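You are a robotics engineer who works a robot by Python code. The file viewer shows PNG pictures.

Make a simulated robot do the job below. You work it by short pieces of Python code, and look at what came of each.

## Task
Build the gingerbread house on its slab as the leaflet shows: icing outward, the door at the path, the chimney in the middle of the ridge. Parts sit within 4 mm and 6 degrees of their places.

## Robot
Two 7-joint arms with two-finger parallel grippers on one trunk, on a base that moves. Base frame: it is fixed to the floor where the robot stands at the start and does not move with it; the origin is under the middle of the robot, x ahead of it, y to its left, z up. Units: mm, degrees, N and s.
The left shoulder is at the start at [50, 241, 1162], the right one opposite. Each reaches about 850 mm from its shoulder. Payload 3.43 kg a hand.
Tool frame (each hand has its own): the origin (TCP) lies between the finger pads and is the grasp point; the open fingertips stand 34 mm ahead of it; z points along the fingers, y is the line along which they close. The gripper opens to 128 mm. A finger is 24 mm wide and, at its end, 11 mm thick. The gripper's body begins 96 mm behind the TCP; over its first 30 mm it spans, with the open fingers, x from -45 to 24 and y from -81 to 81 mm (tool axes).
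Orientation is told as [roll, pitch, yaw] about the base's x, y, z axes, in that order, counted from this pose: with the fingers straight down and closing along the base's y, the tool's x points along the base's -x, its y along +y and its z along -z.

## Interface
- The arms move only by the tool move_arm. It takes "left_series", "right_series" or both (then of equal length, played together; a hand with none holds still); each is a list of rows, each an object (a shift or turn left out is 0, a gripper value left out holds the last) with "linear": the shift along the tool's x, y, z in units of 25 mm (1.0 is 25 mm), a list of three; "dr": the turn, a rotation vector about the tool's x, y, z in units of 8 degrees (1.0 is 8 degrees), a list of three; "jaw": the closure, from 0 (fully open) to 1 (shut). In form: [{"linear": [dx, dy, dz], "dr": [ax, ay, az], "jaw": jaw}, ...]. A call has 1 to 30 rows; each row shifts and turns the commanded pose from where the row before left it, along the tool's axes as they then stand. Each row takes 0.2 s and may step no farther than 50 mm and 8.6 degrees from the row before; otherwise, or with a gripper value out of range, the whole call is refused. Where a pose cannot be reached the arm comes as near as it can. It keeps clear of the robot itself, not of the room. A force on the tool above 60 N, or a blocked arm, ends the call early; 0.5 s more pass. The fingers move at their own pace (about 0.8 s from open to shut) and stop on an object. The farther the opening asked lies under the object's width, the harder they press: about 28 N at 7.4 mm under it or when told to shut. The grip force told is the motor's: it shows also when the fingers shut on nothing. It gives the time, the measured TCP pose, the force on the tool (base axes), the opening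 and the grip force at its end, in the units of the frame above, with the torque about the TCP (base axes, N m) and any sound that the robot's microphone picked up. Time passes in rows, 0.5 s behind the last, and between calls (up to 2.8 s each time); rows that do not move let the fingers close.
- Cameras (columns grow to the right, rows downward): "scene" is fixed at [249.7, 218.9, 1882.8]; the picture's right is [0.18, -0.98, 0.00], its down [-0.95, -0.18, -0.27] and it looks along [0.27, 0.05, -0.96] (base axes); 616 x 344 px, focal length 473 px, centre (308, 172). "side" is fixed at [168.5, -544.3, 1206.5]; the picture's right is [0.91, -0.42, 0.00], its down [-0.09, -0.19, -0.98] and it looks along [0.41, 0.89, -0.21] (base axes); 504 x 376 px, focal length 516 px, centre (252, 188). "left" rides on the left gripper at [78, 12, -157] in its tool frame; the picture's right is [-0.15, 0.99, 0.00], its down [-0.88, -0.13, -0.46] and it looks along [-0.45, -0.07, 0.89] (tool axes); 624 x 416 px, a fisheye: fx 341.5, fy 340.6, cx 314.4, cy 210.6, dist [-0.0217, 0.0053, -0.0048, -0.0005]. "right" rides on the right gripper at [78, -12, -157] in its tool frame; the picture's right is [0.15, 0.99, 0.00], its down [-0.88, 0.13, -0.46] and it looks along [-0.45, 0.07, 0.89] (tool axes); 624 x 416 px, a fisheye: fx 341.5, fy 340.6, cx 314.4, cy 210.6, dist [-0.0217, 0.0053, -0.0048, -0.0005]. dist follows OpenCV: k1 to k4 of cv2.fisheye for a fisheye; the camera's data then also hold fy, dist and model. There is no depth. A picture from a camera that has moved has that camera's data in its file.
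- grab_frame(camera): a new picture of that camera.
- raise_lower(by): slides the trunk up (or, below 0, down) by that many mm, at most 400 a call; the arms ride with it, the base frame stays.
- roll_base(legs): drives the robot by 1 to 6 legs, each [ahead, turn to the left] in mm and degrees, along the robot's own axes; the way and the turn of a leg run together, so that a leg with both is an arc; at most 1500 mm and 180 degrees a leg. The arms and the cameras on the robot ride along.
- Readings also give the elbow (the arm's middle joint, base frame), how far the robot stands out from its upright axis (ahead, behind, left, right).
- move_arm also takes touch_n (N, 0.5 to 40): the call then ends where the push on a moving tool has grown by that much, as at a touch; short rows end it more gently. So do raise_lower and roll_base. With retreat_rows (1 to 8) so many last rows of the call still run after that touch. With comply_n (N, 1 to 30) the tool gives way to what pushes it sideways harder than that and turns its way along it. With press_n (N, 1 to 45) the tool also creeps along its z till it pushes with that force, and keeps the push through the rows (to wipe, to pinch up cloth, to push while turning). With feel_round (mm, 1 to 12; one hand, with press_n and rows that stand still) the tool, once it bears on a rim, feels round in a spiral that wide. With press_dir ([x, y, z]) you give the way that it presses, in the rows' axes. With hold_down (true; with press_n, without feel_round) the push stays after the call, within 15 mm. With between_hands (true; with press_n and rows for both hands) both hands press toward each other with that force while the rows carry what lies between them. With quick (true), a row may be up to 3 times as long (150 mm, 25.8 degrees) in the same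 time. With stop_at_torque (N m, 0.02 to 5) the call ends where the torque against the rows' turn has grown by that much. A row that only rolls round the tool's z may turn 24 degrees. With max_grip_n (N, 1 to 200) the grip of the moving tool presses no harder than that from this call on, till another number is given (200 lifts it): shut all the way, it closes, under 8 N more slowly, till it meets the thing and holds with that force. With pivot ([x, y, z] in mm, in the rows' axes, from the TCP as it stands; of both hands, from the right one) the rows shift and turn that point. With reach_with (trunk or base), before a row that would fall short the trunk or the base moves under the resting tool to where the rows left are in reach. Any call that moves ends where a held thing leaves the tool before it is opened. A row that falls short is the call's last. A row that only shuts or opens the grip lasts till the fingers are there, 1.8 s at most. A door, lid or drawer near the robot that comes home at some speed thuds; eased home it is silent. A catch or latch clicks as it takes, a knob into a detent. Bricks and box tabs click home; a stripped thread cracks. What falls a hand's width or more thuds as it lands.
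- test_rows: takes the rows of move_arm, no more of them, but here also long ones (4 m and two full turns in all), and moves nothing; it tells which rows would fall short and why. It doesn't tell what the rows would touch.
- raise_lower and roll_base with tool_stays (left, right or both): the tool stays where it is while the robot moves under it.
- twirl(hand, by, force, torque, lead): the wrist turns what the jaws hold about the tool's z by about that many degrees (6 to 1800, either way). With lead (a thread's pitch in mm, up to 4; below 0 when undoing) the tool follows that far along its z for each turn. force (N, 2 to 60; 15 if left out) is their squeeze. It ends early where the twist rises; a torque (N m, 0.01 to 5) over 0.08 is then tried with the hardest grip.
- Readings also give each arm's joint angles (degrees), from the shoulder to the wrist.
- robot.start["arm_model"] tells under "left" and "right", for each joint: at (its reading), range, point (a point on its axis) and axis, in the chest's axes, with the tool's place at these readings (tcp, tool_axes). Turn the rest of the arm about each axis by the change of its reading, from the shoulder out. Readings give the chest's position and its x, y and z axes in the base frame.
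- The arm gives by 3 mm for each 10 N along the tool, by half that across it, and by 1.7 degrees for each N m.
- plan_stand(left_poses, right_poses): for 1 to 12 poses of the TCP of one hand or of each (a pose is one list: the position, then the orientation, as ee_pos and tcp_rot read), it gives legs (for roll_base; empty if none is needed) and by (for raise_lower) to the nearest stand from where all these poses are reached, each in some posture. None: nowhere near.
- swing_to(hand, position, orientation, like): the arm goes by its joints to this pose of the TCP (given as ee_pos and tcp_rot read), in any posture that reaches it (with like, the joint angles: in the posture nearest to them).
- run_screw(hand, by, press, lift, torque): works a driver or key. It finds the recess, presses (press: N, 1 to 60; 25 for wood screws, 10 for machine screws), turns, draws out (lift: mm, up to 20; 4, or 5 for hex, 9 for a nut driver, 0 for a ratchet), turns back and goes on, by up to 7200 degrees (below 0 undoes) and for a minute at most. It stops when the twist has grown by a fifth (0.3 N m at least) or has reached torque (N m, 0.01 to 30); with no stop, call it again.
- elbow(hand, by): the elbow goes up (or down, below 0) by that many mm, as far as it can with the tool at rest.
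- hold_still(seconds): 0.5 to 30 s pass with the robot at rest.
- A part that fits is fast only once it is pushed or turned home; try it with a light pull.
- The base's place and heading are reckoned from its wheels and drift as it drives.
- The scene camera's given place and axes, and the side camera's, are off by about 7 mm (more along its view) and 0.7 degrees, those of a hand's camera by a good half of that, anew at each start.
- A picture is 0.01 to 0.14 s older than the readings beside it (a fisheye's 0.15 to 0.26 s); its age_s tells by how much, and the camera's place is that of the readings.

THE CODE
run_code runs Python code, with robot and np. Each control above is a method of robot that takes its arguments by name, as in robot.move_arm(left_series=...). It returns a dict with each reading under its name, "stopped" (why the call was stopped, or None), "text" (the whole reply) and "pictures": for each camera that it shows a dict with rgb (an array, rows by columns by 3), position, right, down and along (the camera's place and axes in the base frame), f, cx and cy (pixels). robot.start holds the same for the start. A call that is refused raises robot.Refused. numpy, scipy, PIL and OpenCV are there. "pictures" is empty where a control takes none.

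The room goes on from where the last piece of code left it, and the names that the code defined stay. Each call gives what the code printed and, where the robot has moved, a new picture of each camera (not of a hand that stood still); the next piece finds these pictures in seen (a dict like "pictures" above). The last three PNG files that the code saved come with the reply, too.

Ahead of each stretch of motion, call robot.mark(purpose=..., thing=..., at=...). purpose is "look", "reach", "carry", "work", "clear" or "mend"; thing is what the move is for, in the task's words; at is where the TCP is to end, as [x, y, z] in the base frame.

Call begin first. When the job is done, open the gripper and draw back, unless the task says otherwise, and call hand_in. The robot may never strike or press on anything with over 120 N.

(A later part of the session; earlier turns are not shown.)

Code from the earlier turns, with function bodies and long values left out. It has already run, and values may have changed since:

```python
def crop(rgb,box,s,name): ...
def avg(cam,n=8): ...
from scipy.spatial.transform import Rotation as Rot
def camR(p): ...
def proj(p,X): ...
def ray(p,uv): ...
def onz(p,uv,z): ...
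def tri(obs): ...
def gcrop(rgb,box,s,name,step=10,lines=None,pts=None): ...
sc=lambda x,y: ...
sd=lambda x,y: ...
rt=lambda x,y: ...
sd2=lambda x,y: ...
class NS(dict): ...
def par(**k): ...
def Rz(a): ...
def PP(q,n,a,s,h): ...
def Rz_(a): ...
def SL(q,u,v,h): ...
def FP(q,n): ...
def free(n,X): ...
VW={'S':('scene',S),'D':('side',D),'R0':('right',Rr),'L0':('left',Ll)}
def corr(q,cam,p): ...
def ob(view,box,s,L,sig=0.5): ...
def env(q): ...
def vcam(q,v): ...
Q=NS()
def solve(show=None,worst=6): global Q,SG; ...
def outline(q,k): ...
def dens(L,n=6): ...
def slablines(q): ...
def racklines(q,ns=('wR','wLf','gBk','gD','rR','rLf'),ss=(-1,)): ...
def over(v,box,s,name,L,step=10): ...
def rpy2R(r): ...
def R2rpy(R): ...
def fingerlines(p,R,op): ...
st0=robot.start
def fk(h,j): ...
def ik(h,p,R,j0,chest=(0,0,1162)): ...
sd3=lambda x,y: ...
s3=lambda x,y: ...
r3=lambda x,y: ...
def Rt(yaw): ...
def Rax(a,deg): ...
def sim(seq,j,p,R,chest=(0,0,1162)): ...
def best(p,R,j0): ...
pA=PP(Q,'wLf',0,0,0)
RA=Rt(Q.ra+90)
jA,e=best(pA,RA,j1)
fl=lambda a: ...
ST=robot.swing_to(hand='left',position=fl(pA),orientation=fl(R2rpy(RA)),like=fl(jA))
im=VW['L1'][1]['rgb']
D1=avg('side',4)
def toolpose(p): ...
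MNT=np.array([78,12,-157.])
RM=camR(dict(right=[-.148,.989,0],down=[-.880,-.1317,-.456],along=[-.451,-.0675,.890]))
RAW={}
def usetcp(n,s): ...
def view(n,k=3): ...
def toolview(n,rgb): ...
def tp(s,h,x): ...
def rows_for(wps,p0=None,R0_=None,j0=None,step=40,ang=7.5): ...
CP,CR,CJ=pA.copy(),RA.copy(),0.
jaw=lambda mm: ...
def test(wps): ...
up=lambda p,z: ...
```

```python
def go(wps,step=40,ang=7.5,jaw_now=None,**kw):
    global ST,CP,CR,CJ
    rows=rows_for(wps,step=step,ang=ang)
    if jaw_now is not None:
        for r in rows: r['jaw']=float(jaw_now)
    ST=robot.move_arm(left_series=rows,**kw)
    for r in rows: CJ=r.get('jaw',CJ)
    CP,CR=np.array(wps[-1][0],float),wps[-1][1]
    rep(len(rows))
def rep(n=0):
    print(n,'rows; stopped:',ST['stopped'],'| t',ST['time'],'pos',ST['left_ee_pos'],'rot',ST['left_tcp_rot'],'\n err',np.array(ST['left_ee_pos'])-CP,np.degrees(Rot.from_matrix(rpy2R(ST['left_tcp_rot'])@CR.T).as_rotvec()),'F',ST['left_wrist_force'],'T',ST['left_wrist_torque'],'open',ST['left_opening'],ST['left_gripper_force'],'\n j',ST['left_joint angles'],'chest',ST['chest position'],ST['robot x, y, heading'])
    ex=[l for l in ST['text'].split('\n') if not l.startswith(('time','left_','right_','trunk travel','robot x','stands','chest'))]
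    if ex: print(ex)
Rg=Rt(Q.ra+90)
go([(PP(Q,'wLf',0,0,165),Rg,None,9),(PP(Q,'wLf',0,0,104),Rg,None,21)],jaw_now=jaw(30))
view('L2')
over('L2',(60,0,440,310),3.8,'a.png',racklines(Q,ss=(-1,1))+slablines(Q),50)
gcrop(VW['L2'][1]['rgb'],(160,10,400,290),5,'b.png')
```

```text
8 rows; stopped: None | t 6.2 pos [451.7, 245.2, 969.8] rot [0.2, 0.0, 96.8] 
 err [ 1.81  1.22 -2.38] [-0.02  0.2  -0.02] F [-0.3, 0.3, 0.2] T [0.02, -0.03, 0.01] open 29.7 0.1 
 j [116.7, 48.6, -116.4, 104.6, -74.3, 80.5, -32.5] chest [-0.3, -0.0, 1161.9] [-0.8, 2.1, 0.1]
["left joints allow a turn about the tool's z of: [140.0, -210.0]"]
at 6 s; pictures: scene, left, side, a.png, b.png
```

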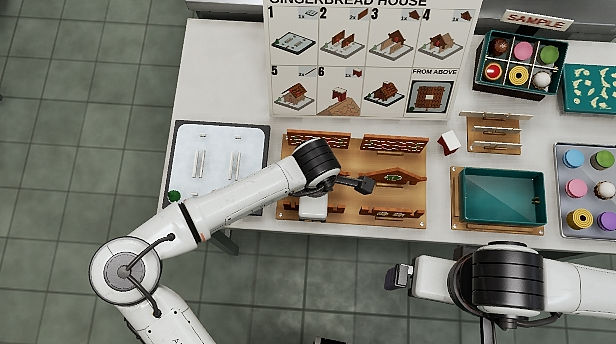

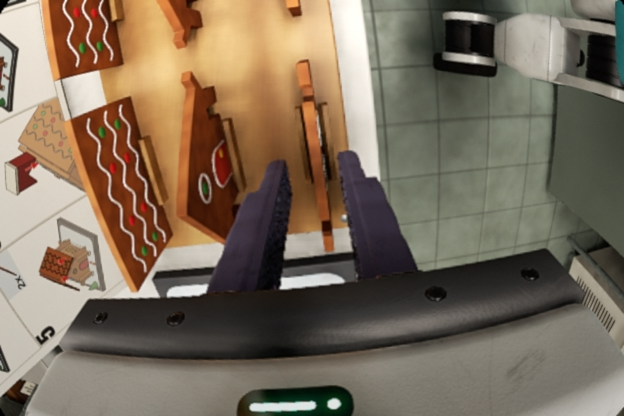

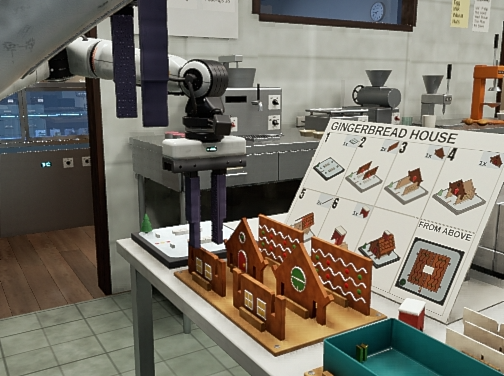

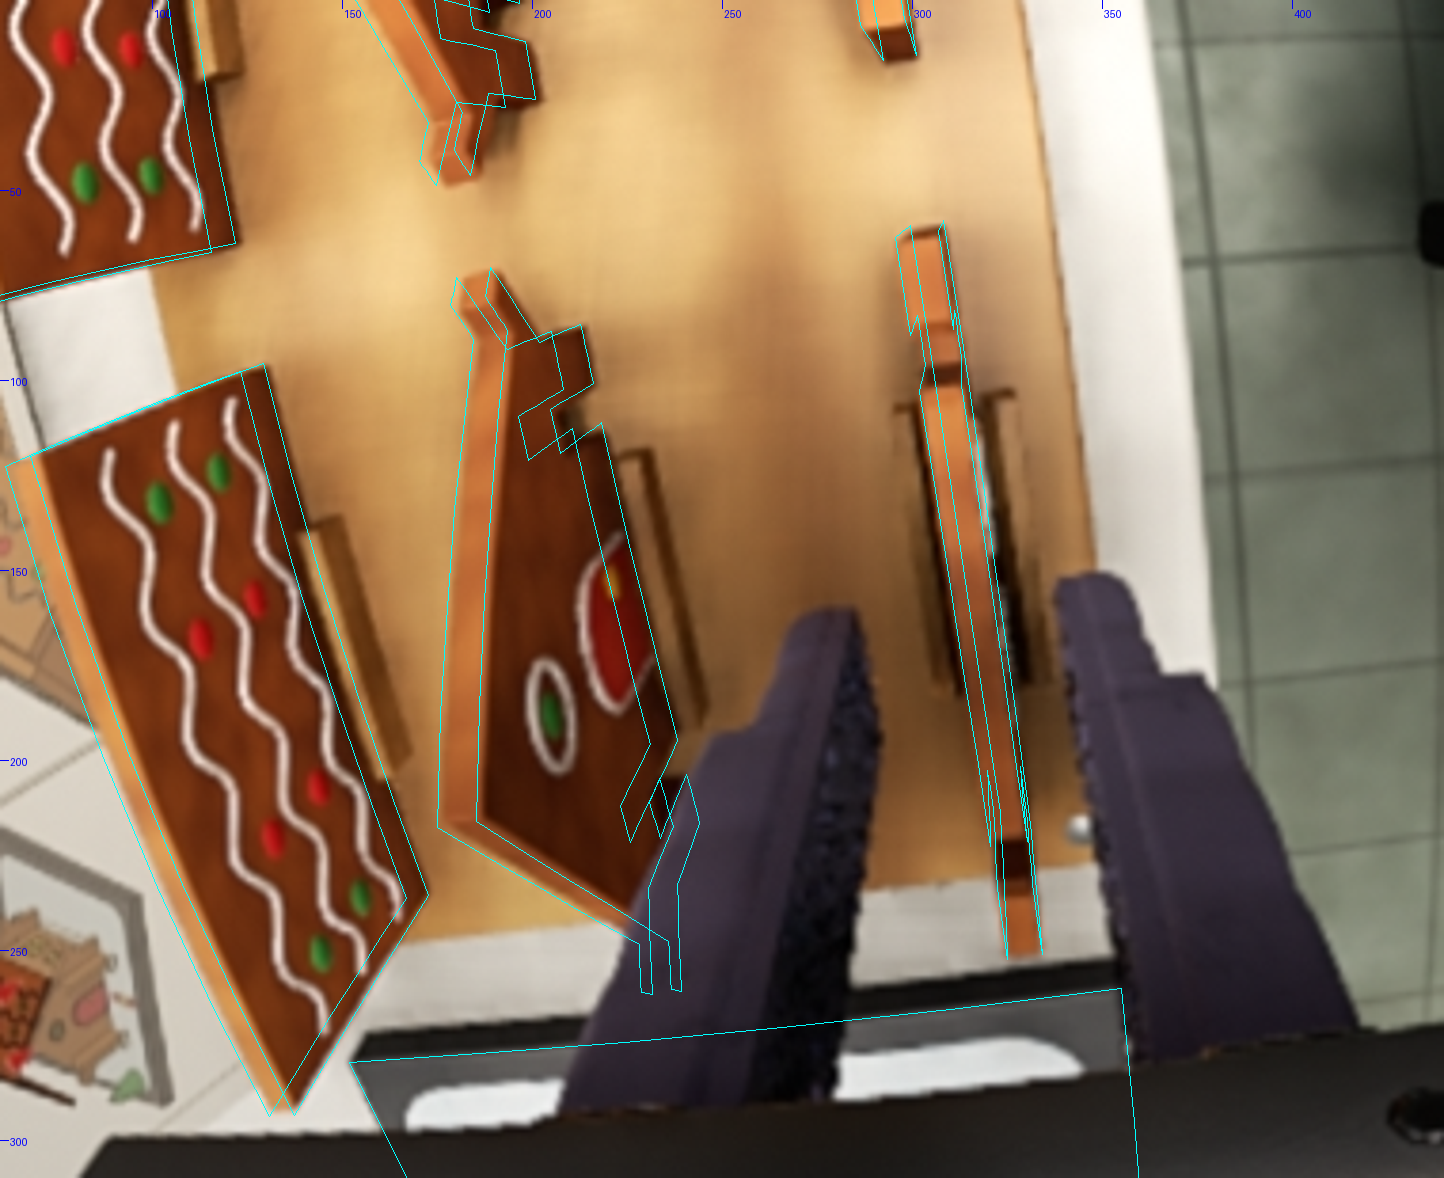

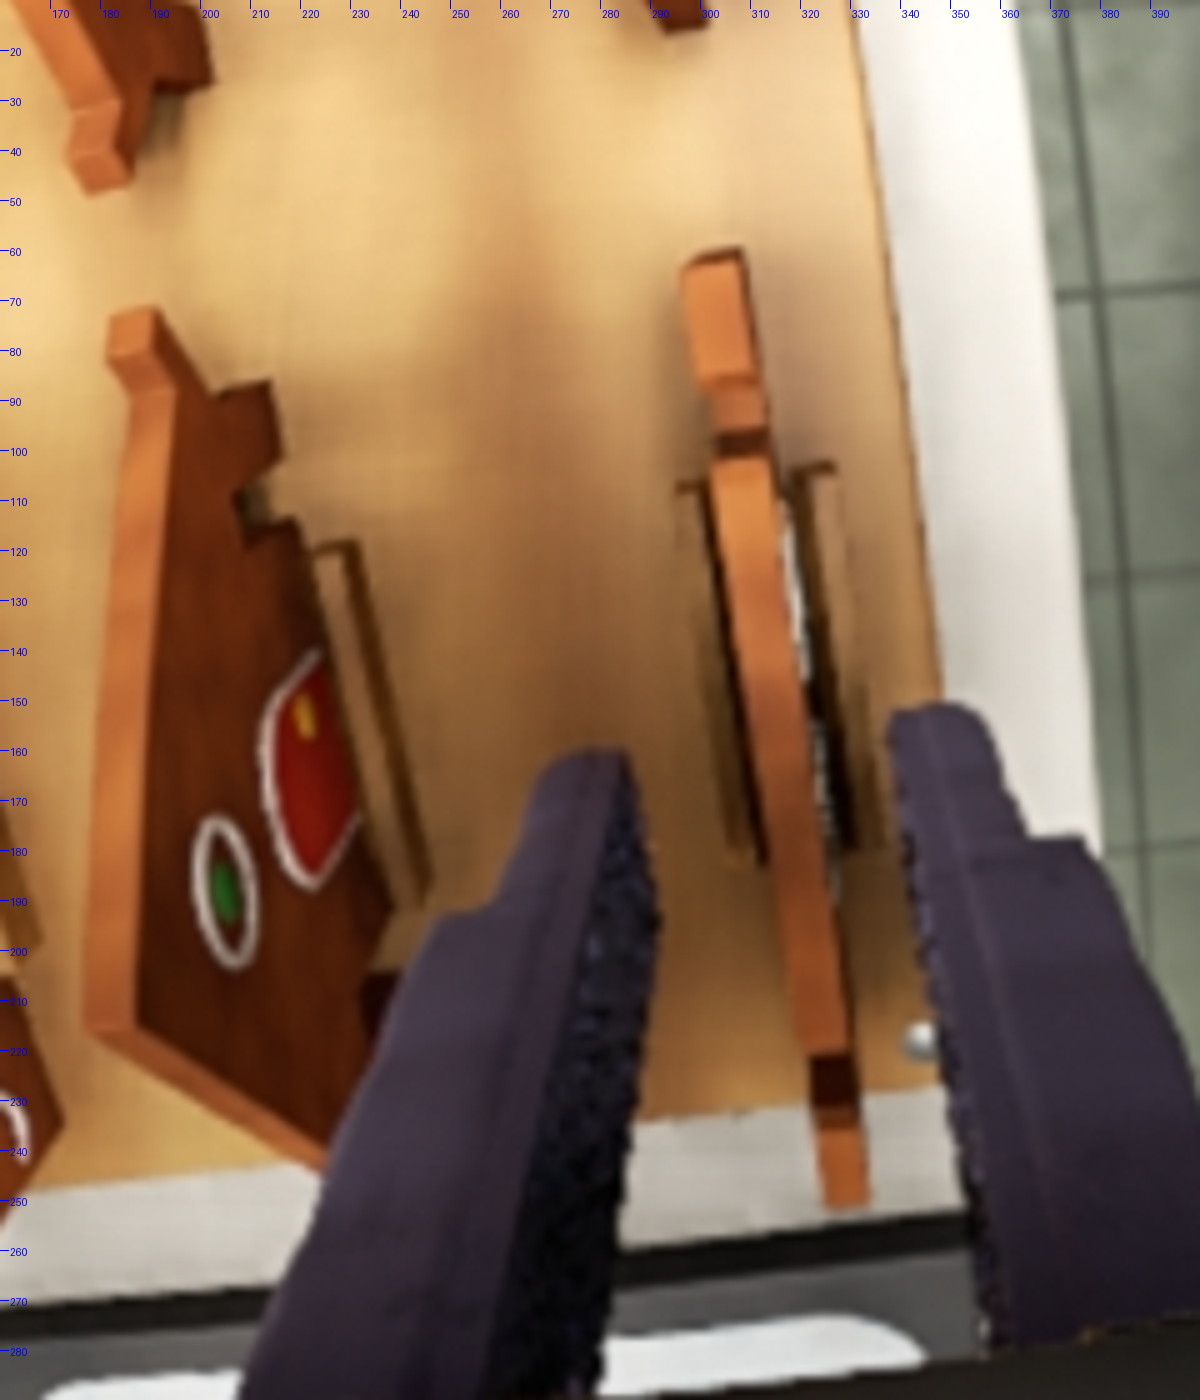

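```python
for v,(p,s) in RAW.items():
    R=rpy2R(s['left_tcp_rot']); f=fk('left',s['left_joint angles'])
    print(v,R.T@(p['position']-s['left_ee_pos']), np.degrees(Rot.from_matrix(camR(p)@(R@RM).T).as_rotvec()),'fk-read',f[0]+s['chest position']-s['left_ee_pos'])
print(ST['pictures'].keys(),[ (k,v['position']) for k,v in ST['pictures'].items()], seen['left']['position'],RAW['L2'][0]['position'], robot.grab_frame(camera='left')['pictures']['left']['position'])
print(robot.grab_frame(camera='left')['text'])
```

```text
L0 [  76.45   11.8  -155.25] [-0.13 -0.15 -0.06] fk-read [ 0.21 -0.18  1.18]
L1 [  76.08    9.14 -155.18] [ 0.06 -0.05  0.06] fk-read [ 0.43  0.7  -0.04]
L2 [  78.31   11.9  -157.06] [ 0.03 -0.01  0.06] fk-read [-0.68 -0.75  1.43]
dict_keys([]) [] [ 449.7  166.1 1126.9] [ 449.7  166.1 1126.9] [ 449.7  166.1 1126.9]
taken
at 6 s; pictures: none, as the robot has not moved
```

```python
for v in RAW: VW[v]=('left',RAW[v][0])
def view(n,k=3):
    VW[n]=('left',avg('left',k)); RAW[n]=(VW[n][1],ST); par(**{f'{n}_e{i}':(0,0.5 if i<3 else 0.08) for i in range(6)})
    p=VW[n][1]; R=rpy2R(ST['left_tcp_rot']); print('cam in tool',R.T@(p['position']-ST['left_ee_pos']),np.degrees(Rot.from_matrix(camR(p)@(R@RM).T).as_rotvec()))
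ob('L2',(160,10),5,[("P('wLf',-wL,1,wH)",680,271),("P('wLf',-wL,-1,wH)",739,262),("P('wLf',wL,1,wH)",823,1210),("P('wLf',wL,-1,wH)",871,1205),("P('gD',0,1,gH)",82,1033),("P('gD',0,-1,gH)",136,1025),("P('gD',-gna,-1,gnh)",177,389),("P('gD',-gna,1,gnh)",131,399),("P('gD',-gB,-1,0)",270,379),("P('gD',-gea,-1,geh)",157,305),("P('gD',-gea,1,geh)",112,316),("P('gBk',gB,-1,0)",215,83),("P('gBk',gea,-1,geh)",134,184),("P('gBk',gea,1,geh)",89,196),("P('gBk',gna,-1,gnh)",122,98),("P('wR',wL,-1,0)",708,28),("P('wR',wL,1,0)",665,36)])
ob('L2',(60,0),3.8,[("P('rLf',-rL,-1,0)",268,364),("P('rLf',-rL,-1,rW)",37,454),("P('rLf',rL,-1,0)",429,893),("P('rLf',rL,-1,rW)",296,1108),("P('rR',rL,-1,0)",241,244),("B(sh,-sv,-ice)",351,1058),("B(sh,-sv,zt-zs)",366,1033)])
ob('T',(160,10),5,[("[fw,-14.85,fz]",626,749),("[-fw,-14.85,fz]",663,925),("[fw,14.85,fz]",887,712)])
solve(['ra','z','t','w','left','L','f','s'])
```

```text
rms {'S': 0.23, 'D': 0.24, 'R0': 0.35, 'L0': 0.27, 'L1': 0.3, 'T': 0.55, 'L2': 0.2}
   T [-fw,-63.95,fz] [0.01 1.34]
   T [fw,-14.85,fz] [ 1.11 -0.31]
   R0 P('wLf',-wL,-1,wH) [ 1.13 -0.23]
   R0 P('gBk',-gea,-1,geh) [-0.13 -1.05]
   S B(-rl,ry-rg,rh) [-0.28  0.77]
   R0 P('wR',wL,-1,wH) [0.62 0.52]
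ra=6.79±0.19; zr=867.94±1.17; t=6.54±0.12; wL=64.53±0.24; wH=58.16±0.44; ws=44.66±0.34; wsw=4.42±0.49; wsh=27.83±0.45; wR_x=470.07±0.68; wR_y=82.98±0.73; wR_l=-0.20±0.27; wR_a=0.10±0.18; wLf_x=450.54±0.64; wLf_y=244.82±0.66; wLf_l=0.11±0.31; wLf_a=-0.13±0.17; sx=508.08±0.86; sy=475.37±1.13; sa=6.70±0.17; zs=876.09±1.24; sh=103.66±0.45; sv=109.14±0.50; st=68.21±0.52; sth=6.82±1.05; zt=860.97±1.34; scene_t0=2.09±2.75; scene_r0=0.02±0.16; scene_t1=-0.33±2.86; scene_r1=-0.22±0.15; scene_t2=-3.56±2.61; scene_r2=-0.12±0.12; side_t0=4.76±1.58; side_r0=-0.01±0.10; side_t1=-1.69±1.27; side_r1=-0.22±0.11; side_t2=13.71±2.77; side_r2=-0.27±0.11; left_t0=-1.03±0.47; left_r0=-0.18±0.10; left_t1=4.87±0.51; left_r1=0.24±0.12; left_t2=3.41±0.70; left_r2=-0.22±0.11; sNR_0=463.41±0.94; sNR_1=8.85±1.07; sNR_2=867.50±1.36; sNL_0=426.74±0.73; sNL_1=314.88±0.88; sNL_2=867.40±1.37; sFR_0=645.16±17.37; sFR_1=34.06±21.13; sFR_2=865.15±12.70; tc_0=360.67±1.38; tc_1=584.10±3.87; tc_2=856.64±2.39; L1_e0=-0.97±0.64; L1_e1=-1.08±0.65; L1_e2=0.28±0.55; L1_e3=-0.03±0.08; L1_e4=0.09±0.09; L1_e5=-0.11±0.09; L0_e0=-0.06±0.65; L0_e1=0.25±0.65; L0_e2=0.07±0.64; L0_e3=0.04±0.09; L0_e4=0.00±0.08; L0_e5=0.07±0.09; fw=11.42±0.14; fz=32.57±0.71; L2_e0=0.80±0.58; L2_e1=0.43±0.58; L2_e2=0.52±0.55; L2_e3=0.02±0.08; L2_e4=-0.06±0.09; L2_e5=0.09±0.08
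at 6 s; pictures: none, as the robot has not moved
```

```python
def toolof(v):
    "estimated true tool pose at view v"
    o=vcam(Q,v); t=vcam(Q,'T'); R=camR(o)@camR(t).T; return o['position']-R@t['position'],R
def relwall():
    p,R=toolof('L2'); print('tool',p,R2rpy(R)); 
    for a in(-65,0,65): print(R.T@(PP(Q,'wLf',a,0,Q.wH)-p))
relwall()
for v in list(RAW):
    VW[v]=('left',RAW[v][0]); usetcp(v,RAW[v][1])
solve(['ra','z','t','w','left','L','f','sx','sy','sa'])
relwall()
```

```text
tool [452.61 245.49 970.45] [ 0.13 -0.05 96.95]
[65.45  2.26 44.31]
[ 0.45  1.92 44.36]
[-64.55   1.59  44.41]
rms {'S': 0.23, 'D': 0.26, 'R0': 0.35, 'L0': 0.27, 'L1': 0.3, 'T': 0.53, 'L2': 0.2}
   T [-fw,-63.95,fz] [0.01 1.23]
   T [fw,-14.85,fz] [ 1.11 -0.33]
   R0 P('wLf',-wL,-1,wH) [ 1.12 -0.27]
   R0 P('gBk',-gea,-1,geh) [-0.12 -1.07]
   D [302.56, -39.4, 1160.5] [ 0.9  -0.23]
   S B(-rl,-ry+rg,rh) [-0.34  0.72]
ra=6.76±0.19; zr=867.32±1.18; t=6.55±0.13; wL=64.79±0.24; wH=58.36±0.44; ws=44.84±0.34; wsw=4.45±0.49; wsh=27.96±0.45; wR_x=469.34±0.64; wR_y=81.97±0.68; wR_l=-0.26±0.27; wR_a=0.14±0.18; wLf_x=449.76±0.59; wLf_y=244.44±0.61; wLf_l=0.08±0.31; wLf_a=-0.13±0.17; sx=507.62±0.81; sy=475.89±1.10; sa=6.67±0.17; zs=875.57±1.25; zt=860.43±1.36; left_t0=-0.71±0.45; left_r0=-0.29±0.11; left_t1=4.44±0.51; left_r1=0.15±0.12; left_t2=3.65±0.69; left_r2=-0.26±0.11; tc_0=359.54±1.36; tc_1=584.87±3.86; tc_2=856.25±2.40; L1_e0=0.24±0.53; L1_e1=0.11±0.54; L1_e2=-0.30±0.57; L1_e3=0.03±0.08; L1_e4=0.01±0.08; L1_e5=-0.08±0.08; L0_e0=0.01±0.65; L0_e1=-0.08±0.64; L0_e2=0.15±0.65; L0_e3=-0.00±0.08; L0_e4=-0.02±0.08; L0_e5=0.01±0.08; fw=11.40±0.14; fz=32.71±0.69; L2_e0=0.22±0.51; L2_e1=-0.29±0.53; L2_e2=1.14±0.62; L2_e3=-0.03±0.08; L2_e4=-0.02±0.08; L2_e5=0.11±0.09
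tool [451.84 244.83 970.9 ] [ 0.18  0.03 96.91]
[65.12  2.21 45.26]
[ 0.12  1.89 45.23]
[-64.88   1.56  45.19]
at 6 s; pictures: none, as the robot has not moved
```

```python
def view(n,k=3):
    VW[n]=('left',avg('left',k)); usetcp(n,ST)
def sync():
    global CP,CR
    CP=np.array(ST['left_ee_pos'],float); CR=rpy2R(ST['left_tcp_rot'])
def grip(n=15):
    global ST,CJ
    ST=robot.move_arm(left_series=[dict(jaw=1.0)],max_grip_n=n); CJ=1.; rep(1)
sync()
go([(PP(Q,'wLf',0,0,63),Rt(Q.ra+Q.wLf_a+90),None,14)])
grip(15)
view('L3')
over('L3',(160,0,440,290),4.5,'a.png',racklines(Q,ss=(-1,1)),50)
```

```text
3 rows; stopped: None | t 7.3 pos [448.0, 243.1, 931.4] rot [-0.3, 0.0, 96.8] 
 err [-1.85 -1.35  1.08] [ 0.04 -0.3   0.17] F [-0.3, -0.6, 0.6] T [0.01, -0.03, 0.0] open 29.7 0.1 
 j [112.7, 48.9, -118.0, 106.6, -78.9, 76.0, -30.5] chest [-0.3, -0.0, 1161.9] [-0.8, 2.1, 0.1]
["left joints allow a turn about the tool's z of: [140.0, -210.0]"]
1 rows; stopped: None | t 9.3 pos [448.0, 243.3, 931.3] rot [-0.3, 0.0, 96.8] 
 err [-1.85 -1.15  0.98] [ 0.04 -0.3   0.17] F [-1.1, 0.4, -1.2] T [0.0, 0.02, -0.01] open 5.3 14.2 
 j [112.7, 49.0, -118.0, 106.7, -78.9, 76.0, -30.5] chest [-0.3, -0.0, 1161.9] [-0.8, 2.1, 0.1]
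["left joints allow a turn about the tool's z of: [140.0, -210.0]"]
at 9 s; pictures: scene, left, side, a.png
```

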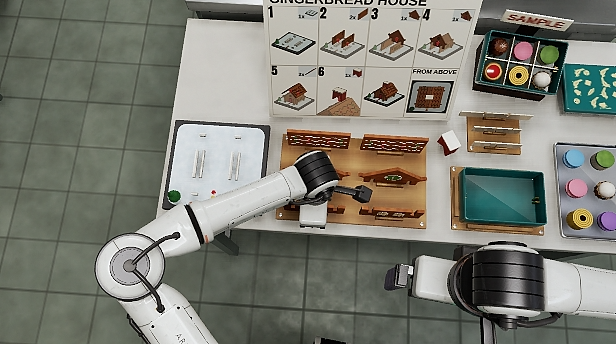

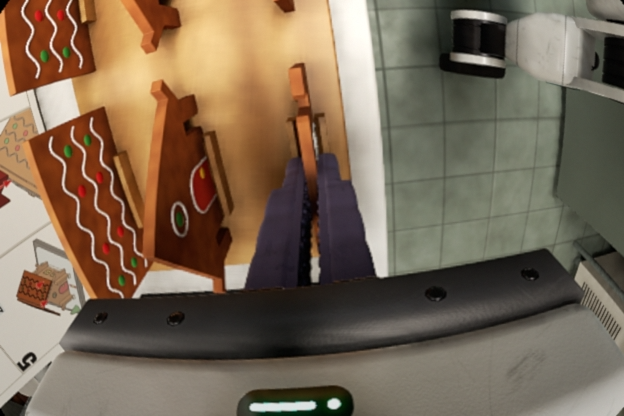

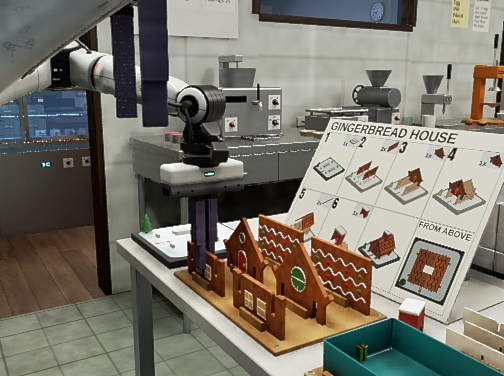

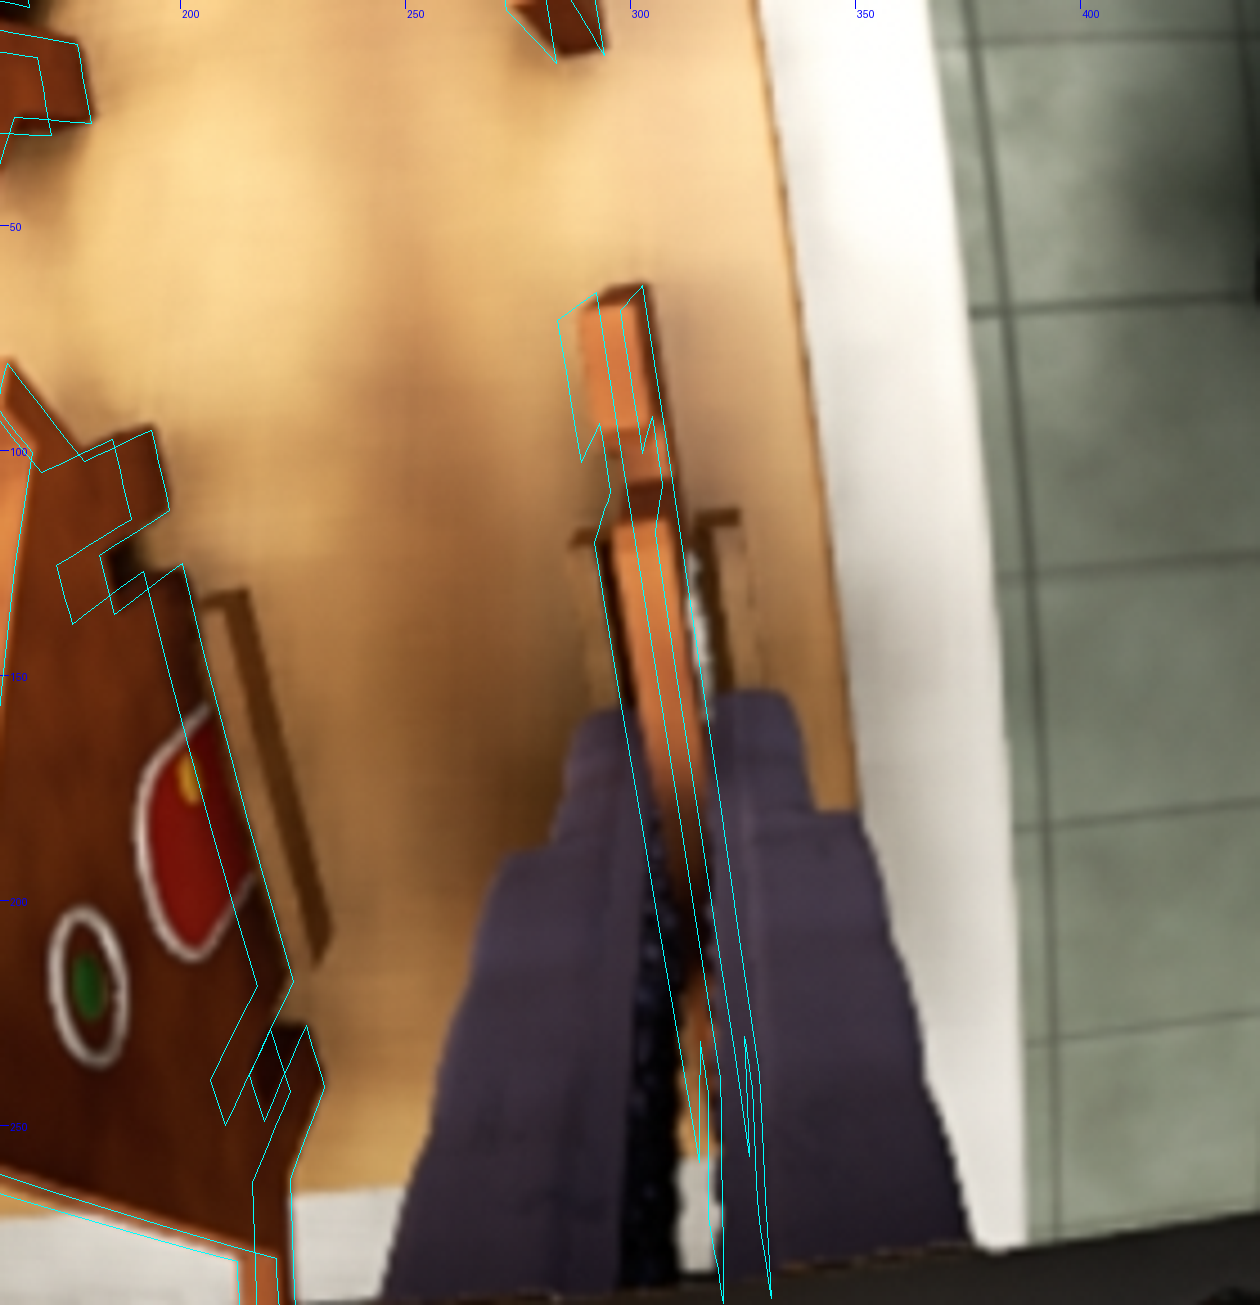

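```python
CP=CP-np.array([1.81-0.14,1.22,-2.38]); CR=Rot.from_rotvec(np.radians([.02,-.2,.02])).as_matrix()@CR
def curve(P0,P1,P2,P3,Ra,Rb,n,j=None,r0=0.,r1=1.):
    rv=Rot.from_matrix(Rb@Ra.T).as_rotvec() if not isinstance(Rb,(int,float)) else np.radians([0,0,Rb]); W=[]
    for i in range(1,n+1):
        t=i/n; s=np.clip((t-r0)/(r1-r0),0,1)
        W.append(((1-t)**3*P0+3*t*(1-t)**2*P1+3*t*t*(1-t)*P2+t**3*P3,Rot.from_rotvec(rv*s).as_matrix()@Ra,j,49))
    return W
robot.mark(purpose='carry',thing='side wall',at=fl(SL(Q,0,-Q.ry,64)))
p1=CP+[0,0,24]; p3=SL(Q,0.5,-Q.ry,64+30); Rp=Rt(Q.sa+180)
go([(p1,CR,None,12)]+curve(p1,p1+[0,10,55],p3+[0,-20,30],p3,CR,Rp,13)+[(p3-[0,0,10],Rp,None,4)],ang=8.5)
view('L4')
over('L4',(130,0,530,300),3.6,'a.png',slablines(Q),50)
gcrop(VW['L4'][1]['rgb'],(260,40,470,260),6,'b.png')
```

```text
18 rows; stopped: None | t 13.2 pos [512.3, 436.1, 958.5] rot [0.1, 0.4, -173.4] 
 err [-0.46 -0.12 -1.07] [-0.05 -0.41 -0.07] F [-0.5, 0.0, -0.7] T [-0.01, -0.01, 0.01] open 5.3 14.0 
 j [114.4, 57.8, -121.3, 77.1, -75.3, 82.7, 21.5] chest [-0.2, -0.0, 1162.2] [-0.8, 2.1, 0.1]
["left joints allow a turn about the tool's z of: [190.0, -150.0]"]
at 13 s; pictures: scene, left, side, a.png, b.png
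```

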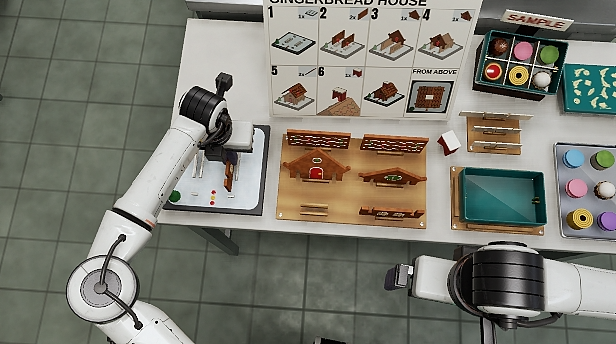

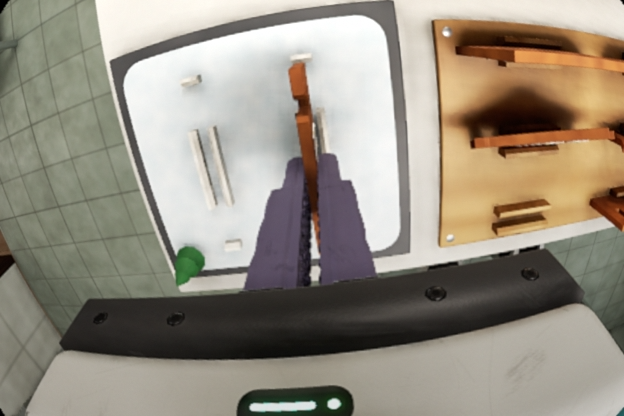

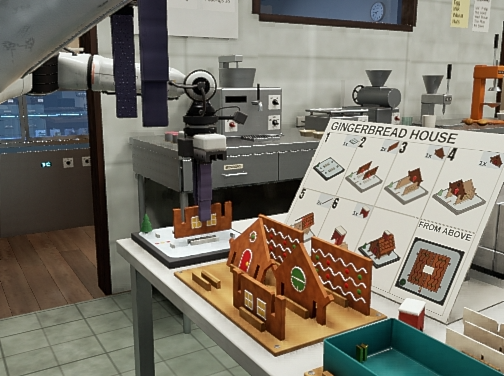

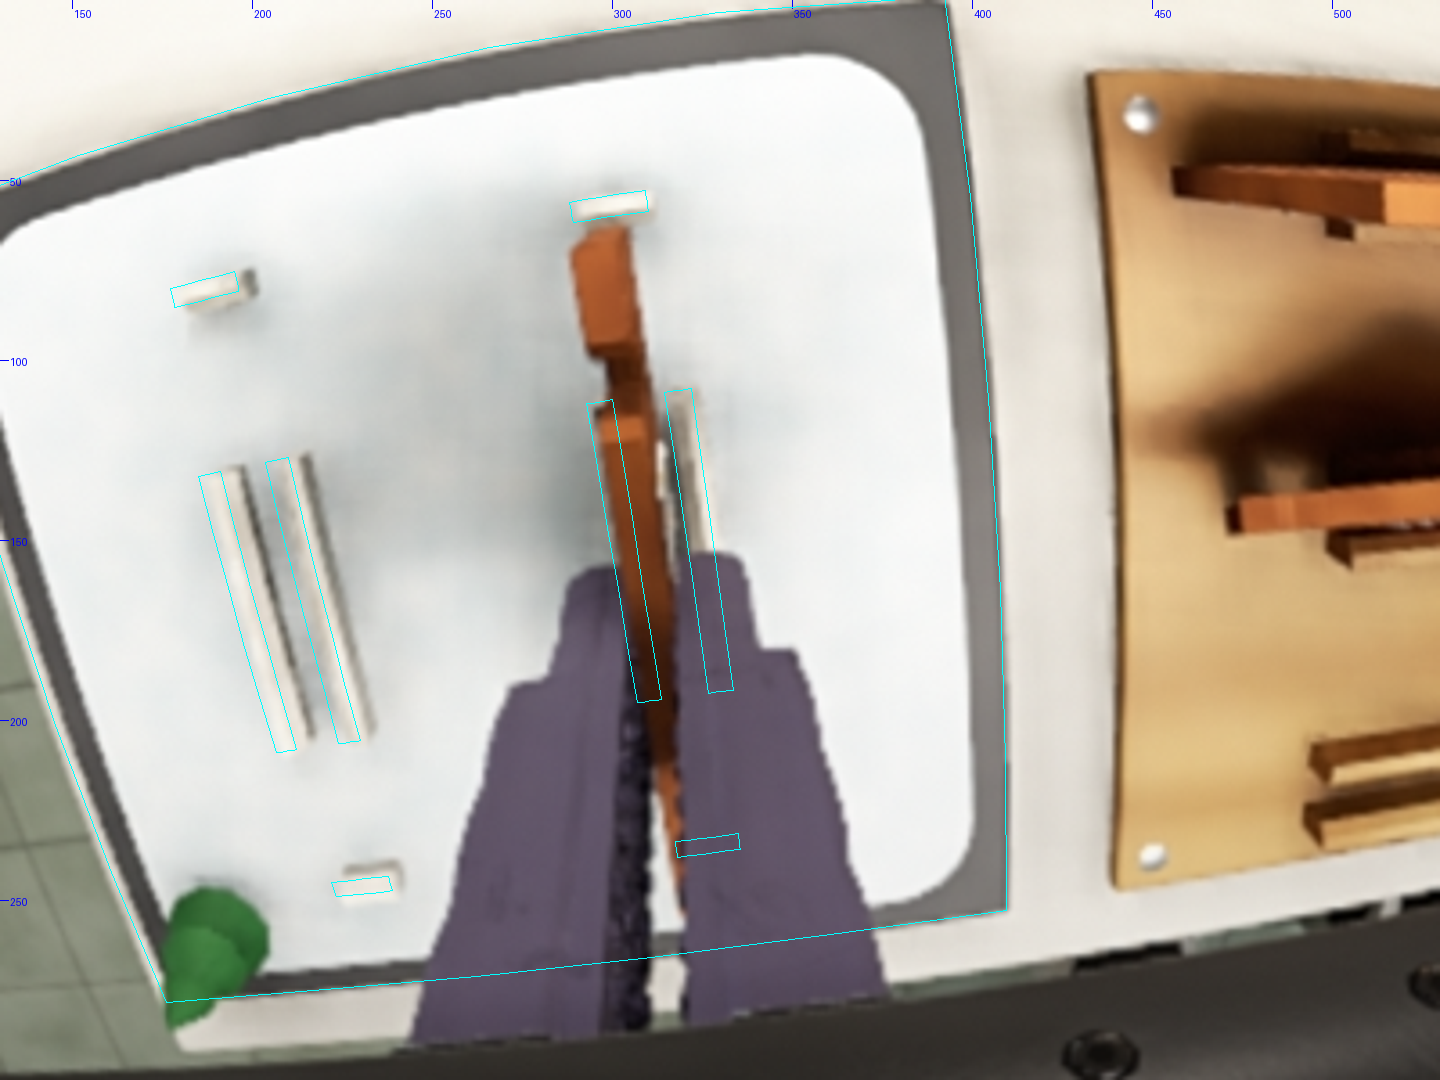

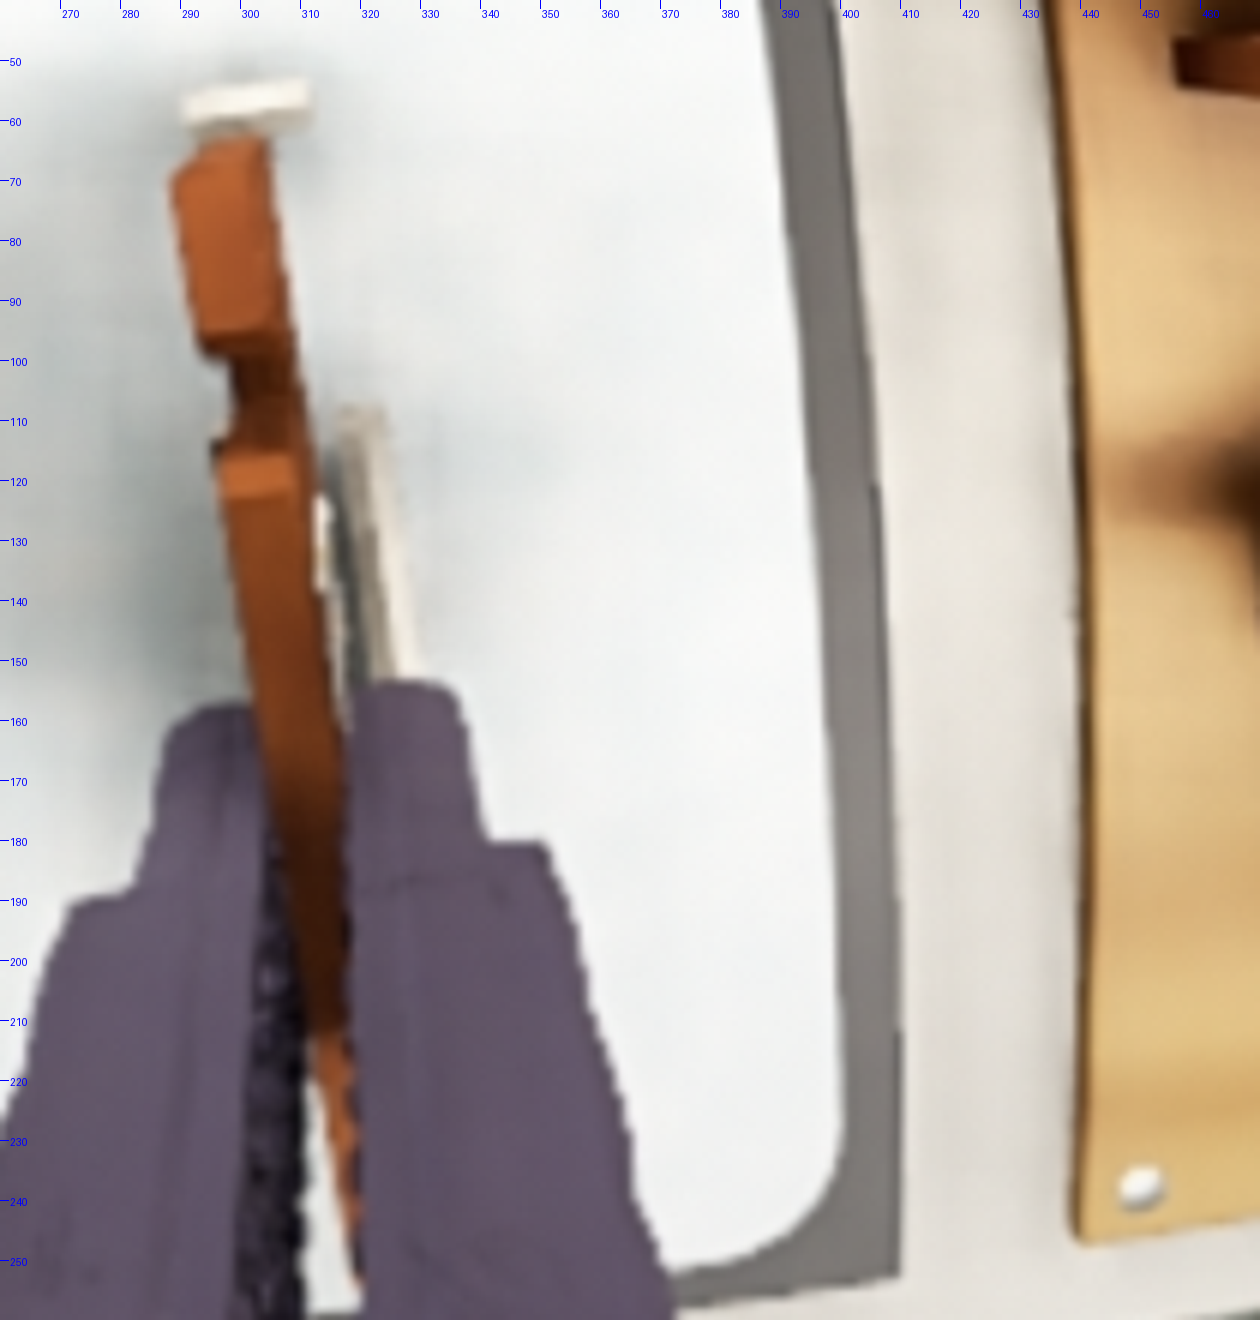

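```python
S4=avg('scene',3); D4=avg('side',3); VW['S4']=('scene',S4); VW['D4']=('side',D4)
over('D4',(150,190,330,320),7.5,'a.png',racklines(Q,('gD','rLf','gBk')))
gcrop(VW['L4'][1]['rgb'],(420,0,624,260),5,'b.png')
im=VW['L4'][1]['rgb'].astype(float); im2=np.clip((im-150)*2.4,0,255).astype(np.uint8)
gcrop(im2,(165,45,335,260),6,'c.png')
for p,R,_,_ in curve(p1,p1+[0,10,55],p3+[0,-20,30],p3,Rt(96.8),Rp,13)[:8]:
    e=p+R@[65,0,64]; print((Rz_(Q.ra).T@(e-PP(Q,'gD',0,0,0))).round(0))
```

```text
[-67. -61.  37.]
[-55. -50.  46.]
[-42. -35.  53.]
[-27. -17.  59.]
[-11.   5.  62.]
[ 5. 29. 63.]
[20. 54. 64.]
[34. 79. 62.]
at 13 s; pictures: a.png, b.png, c.png
```

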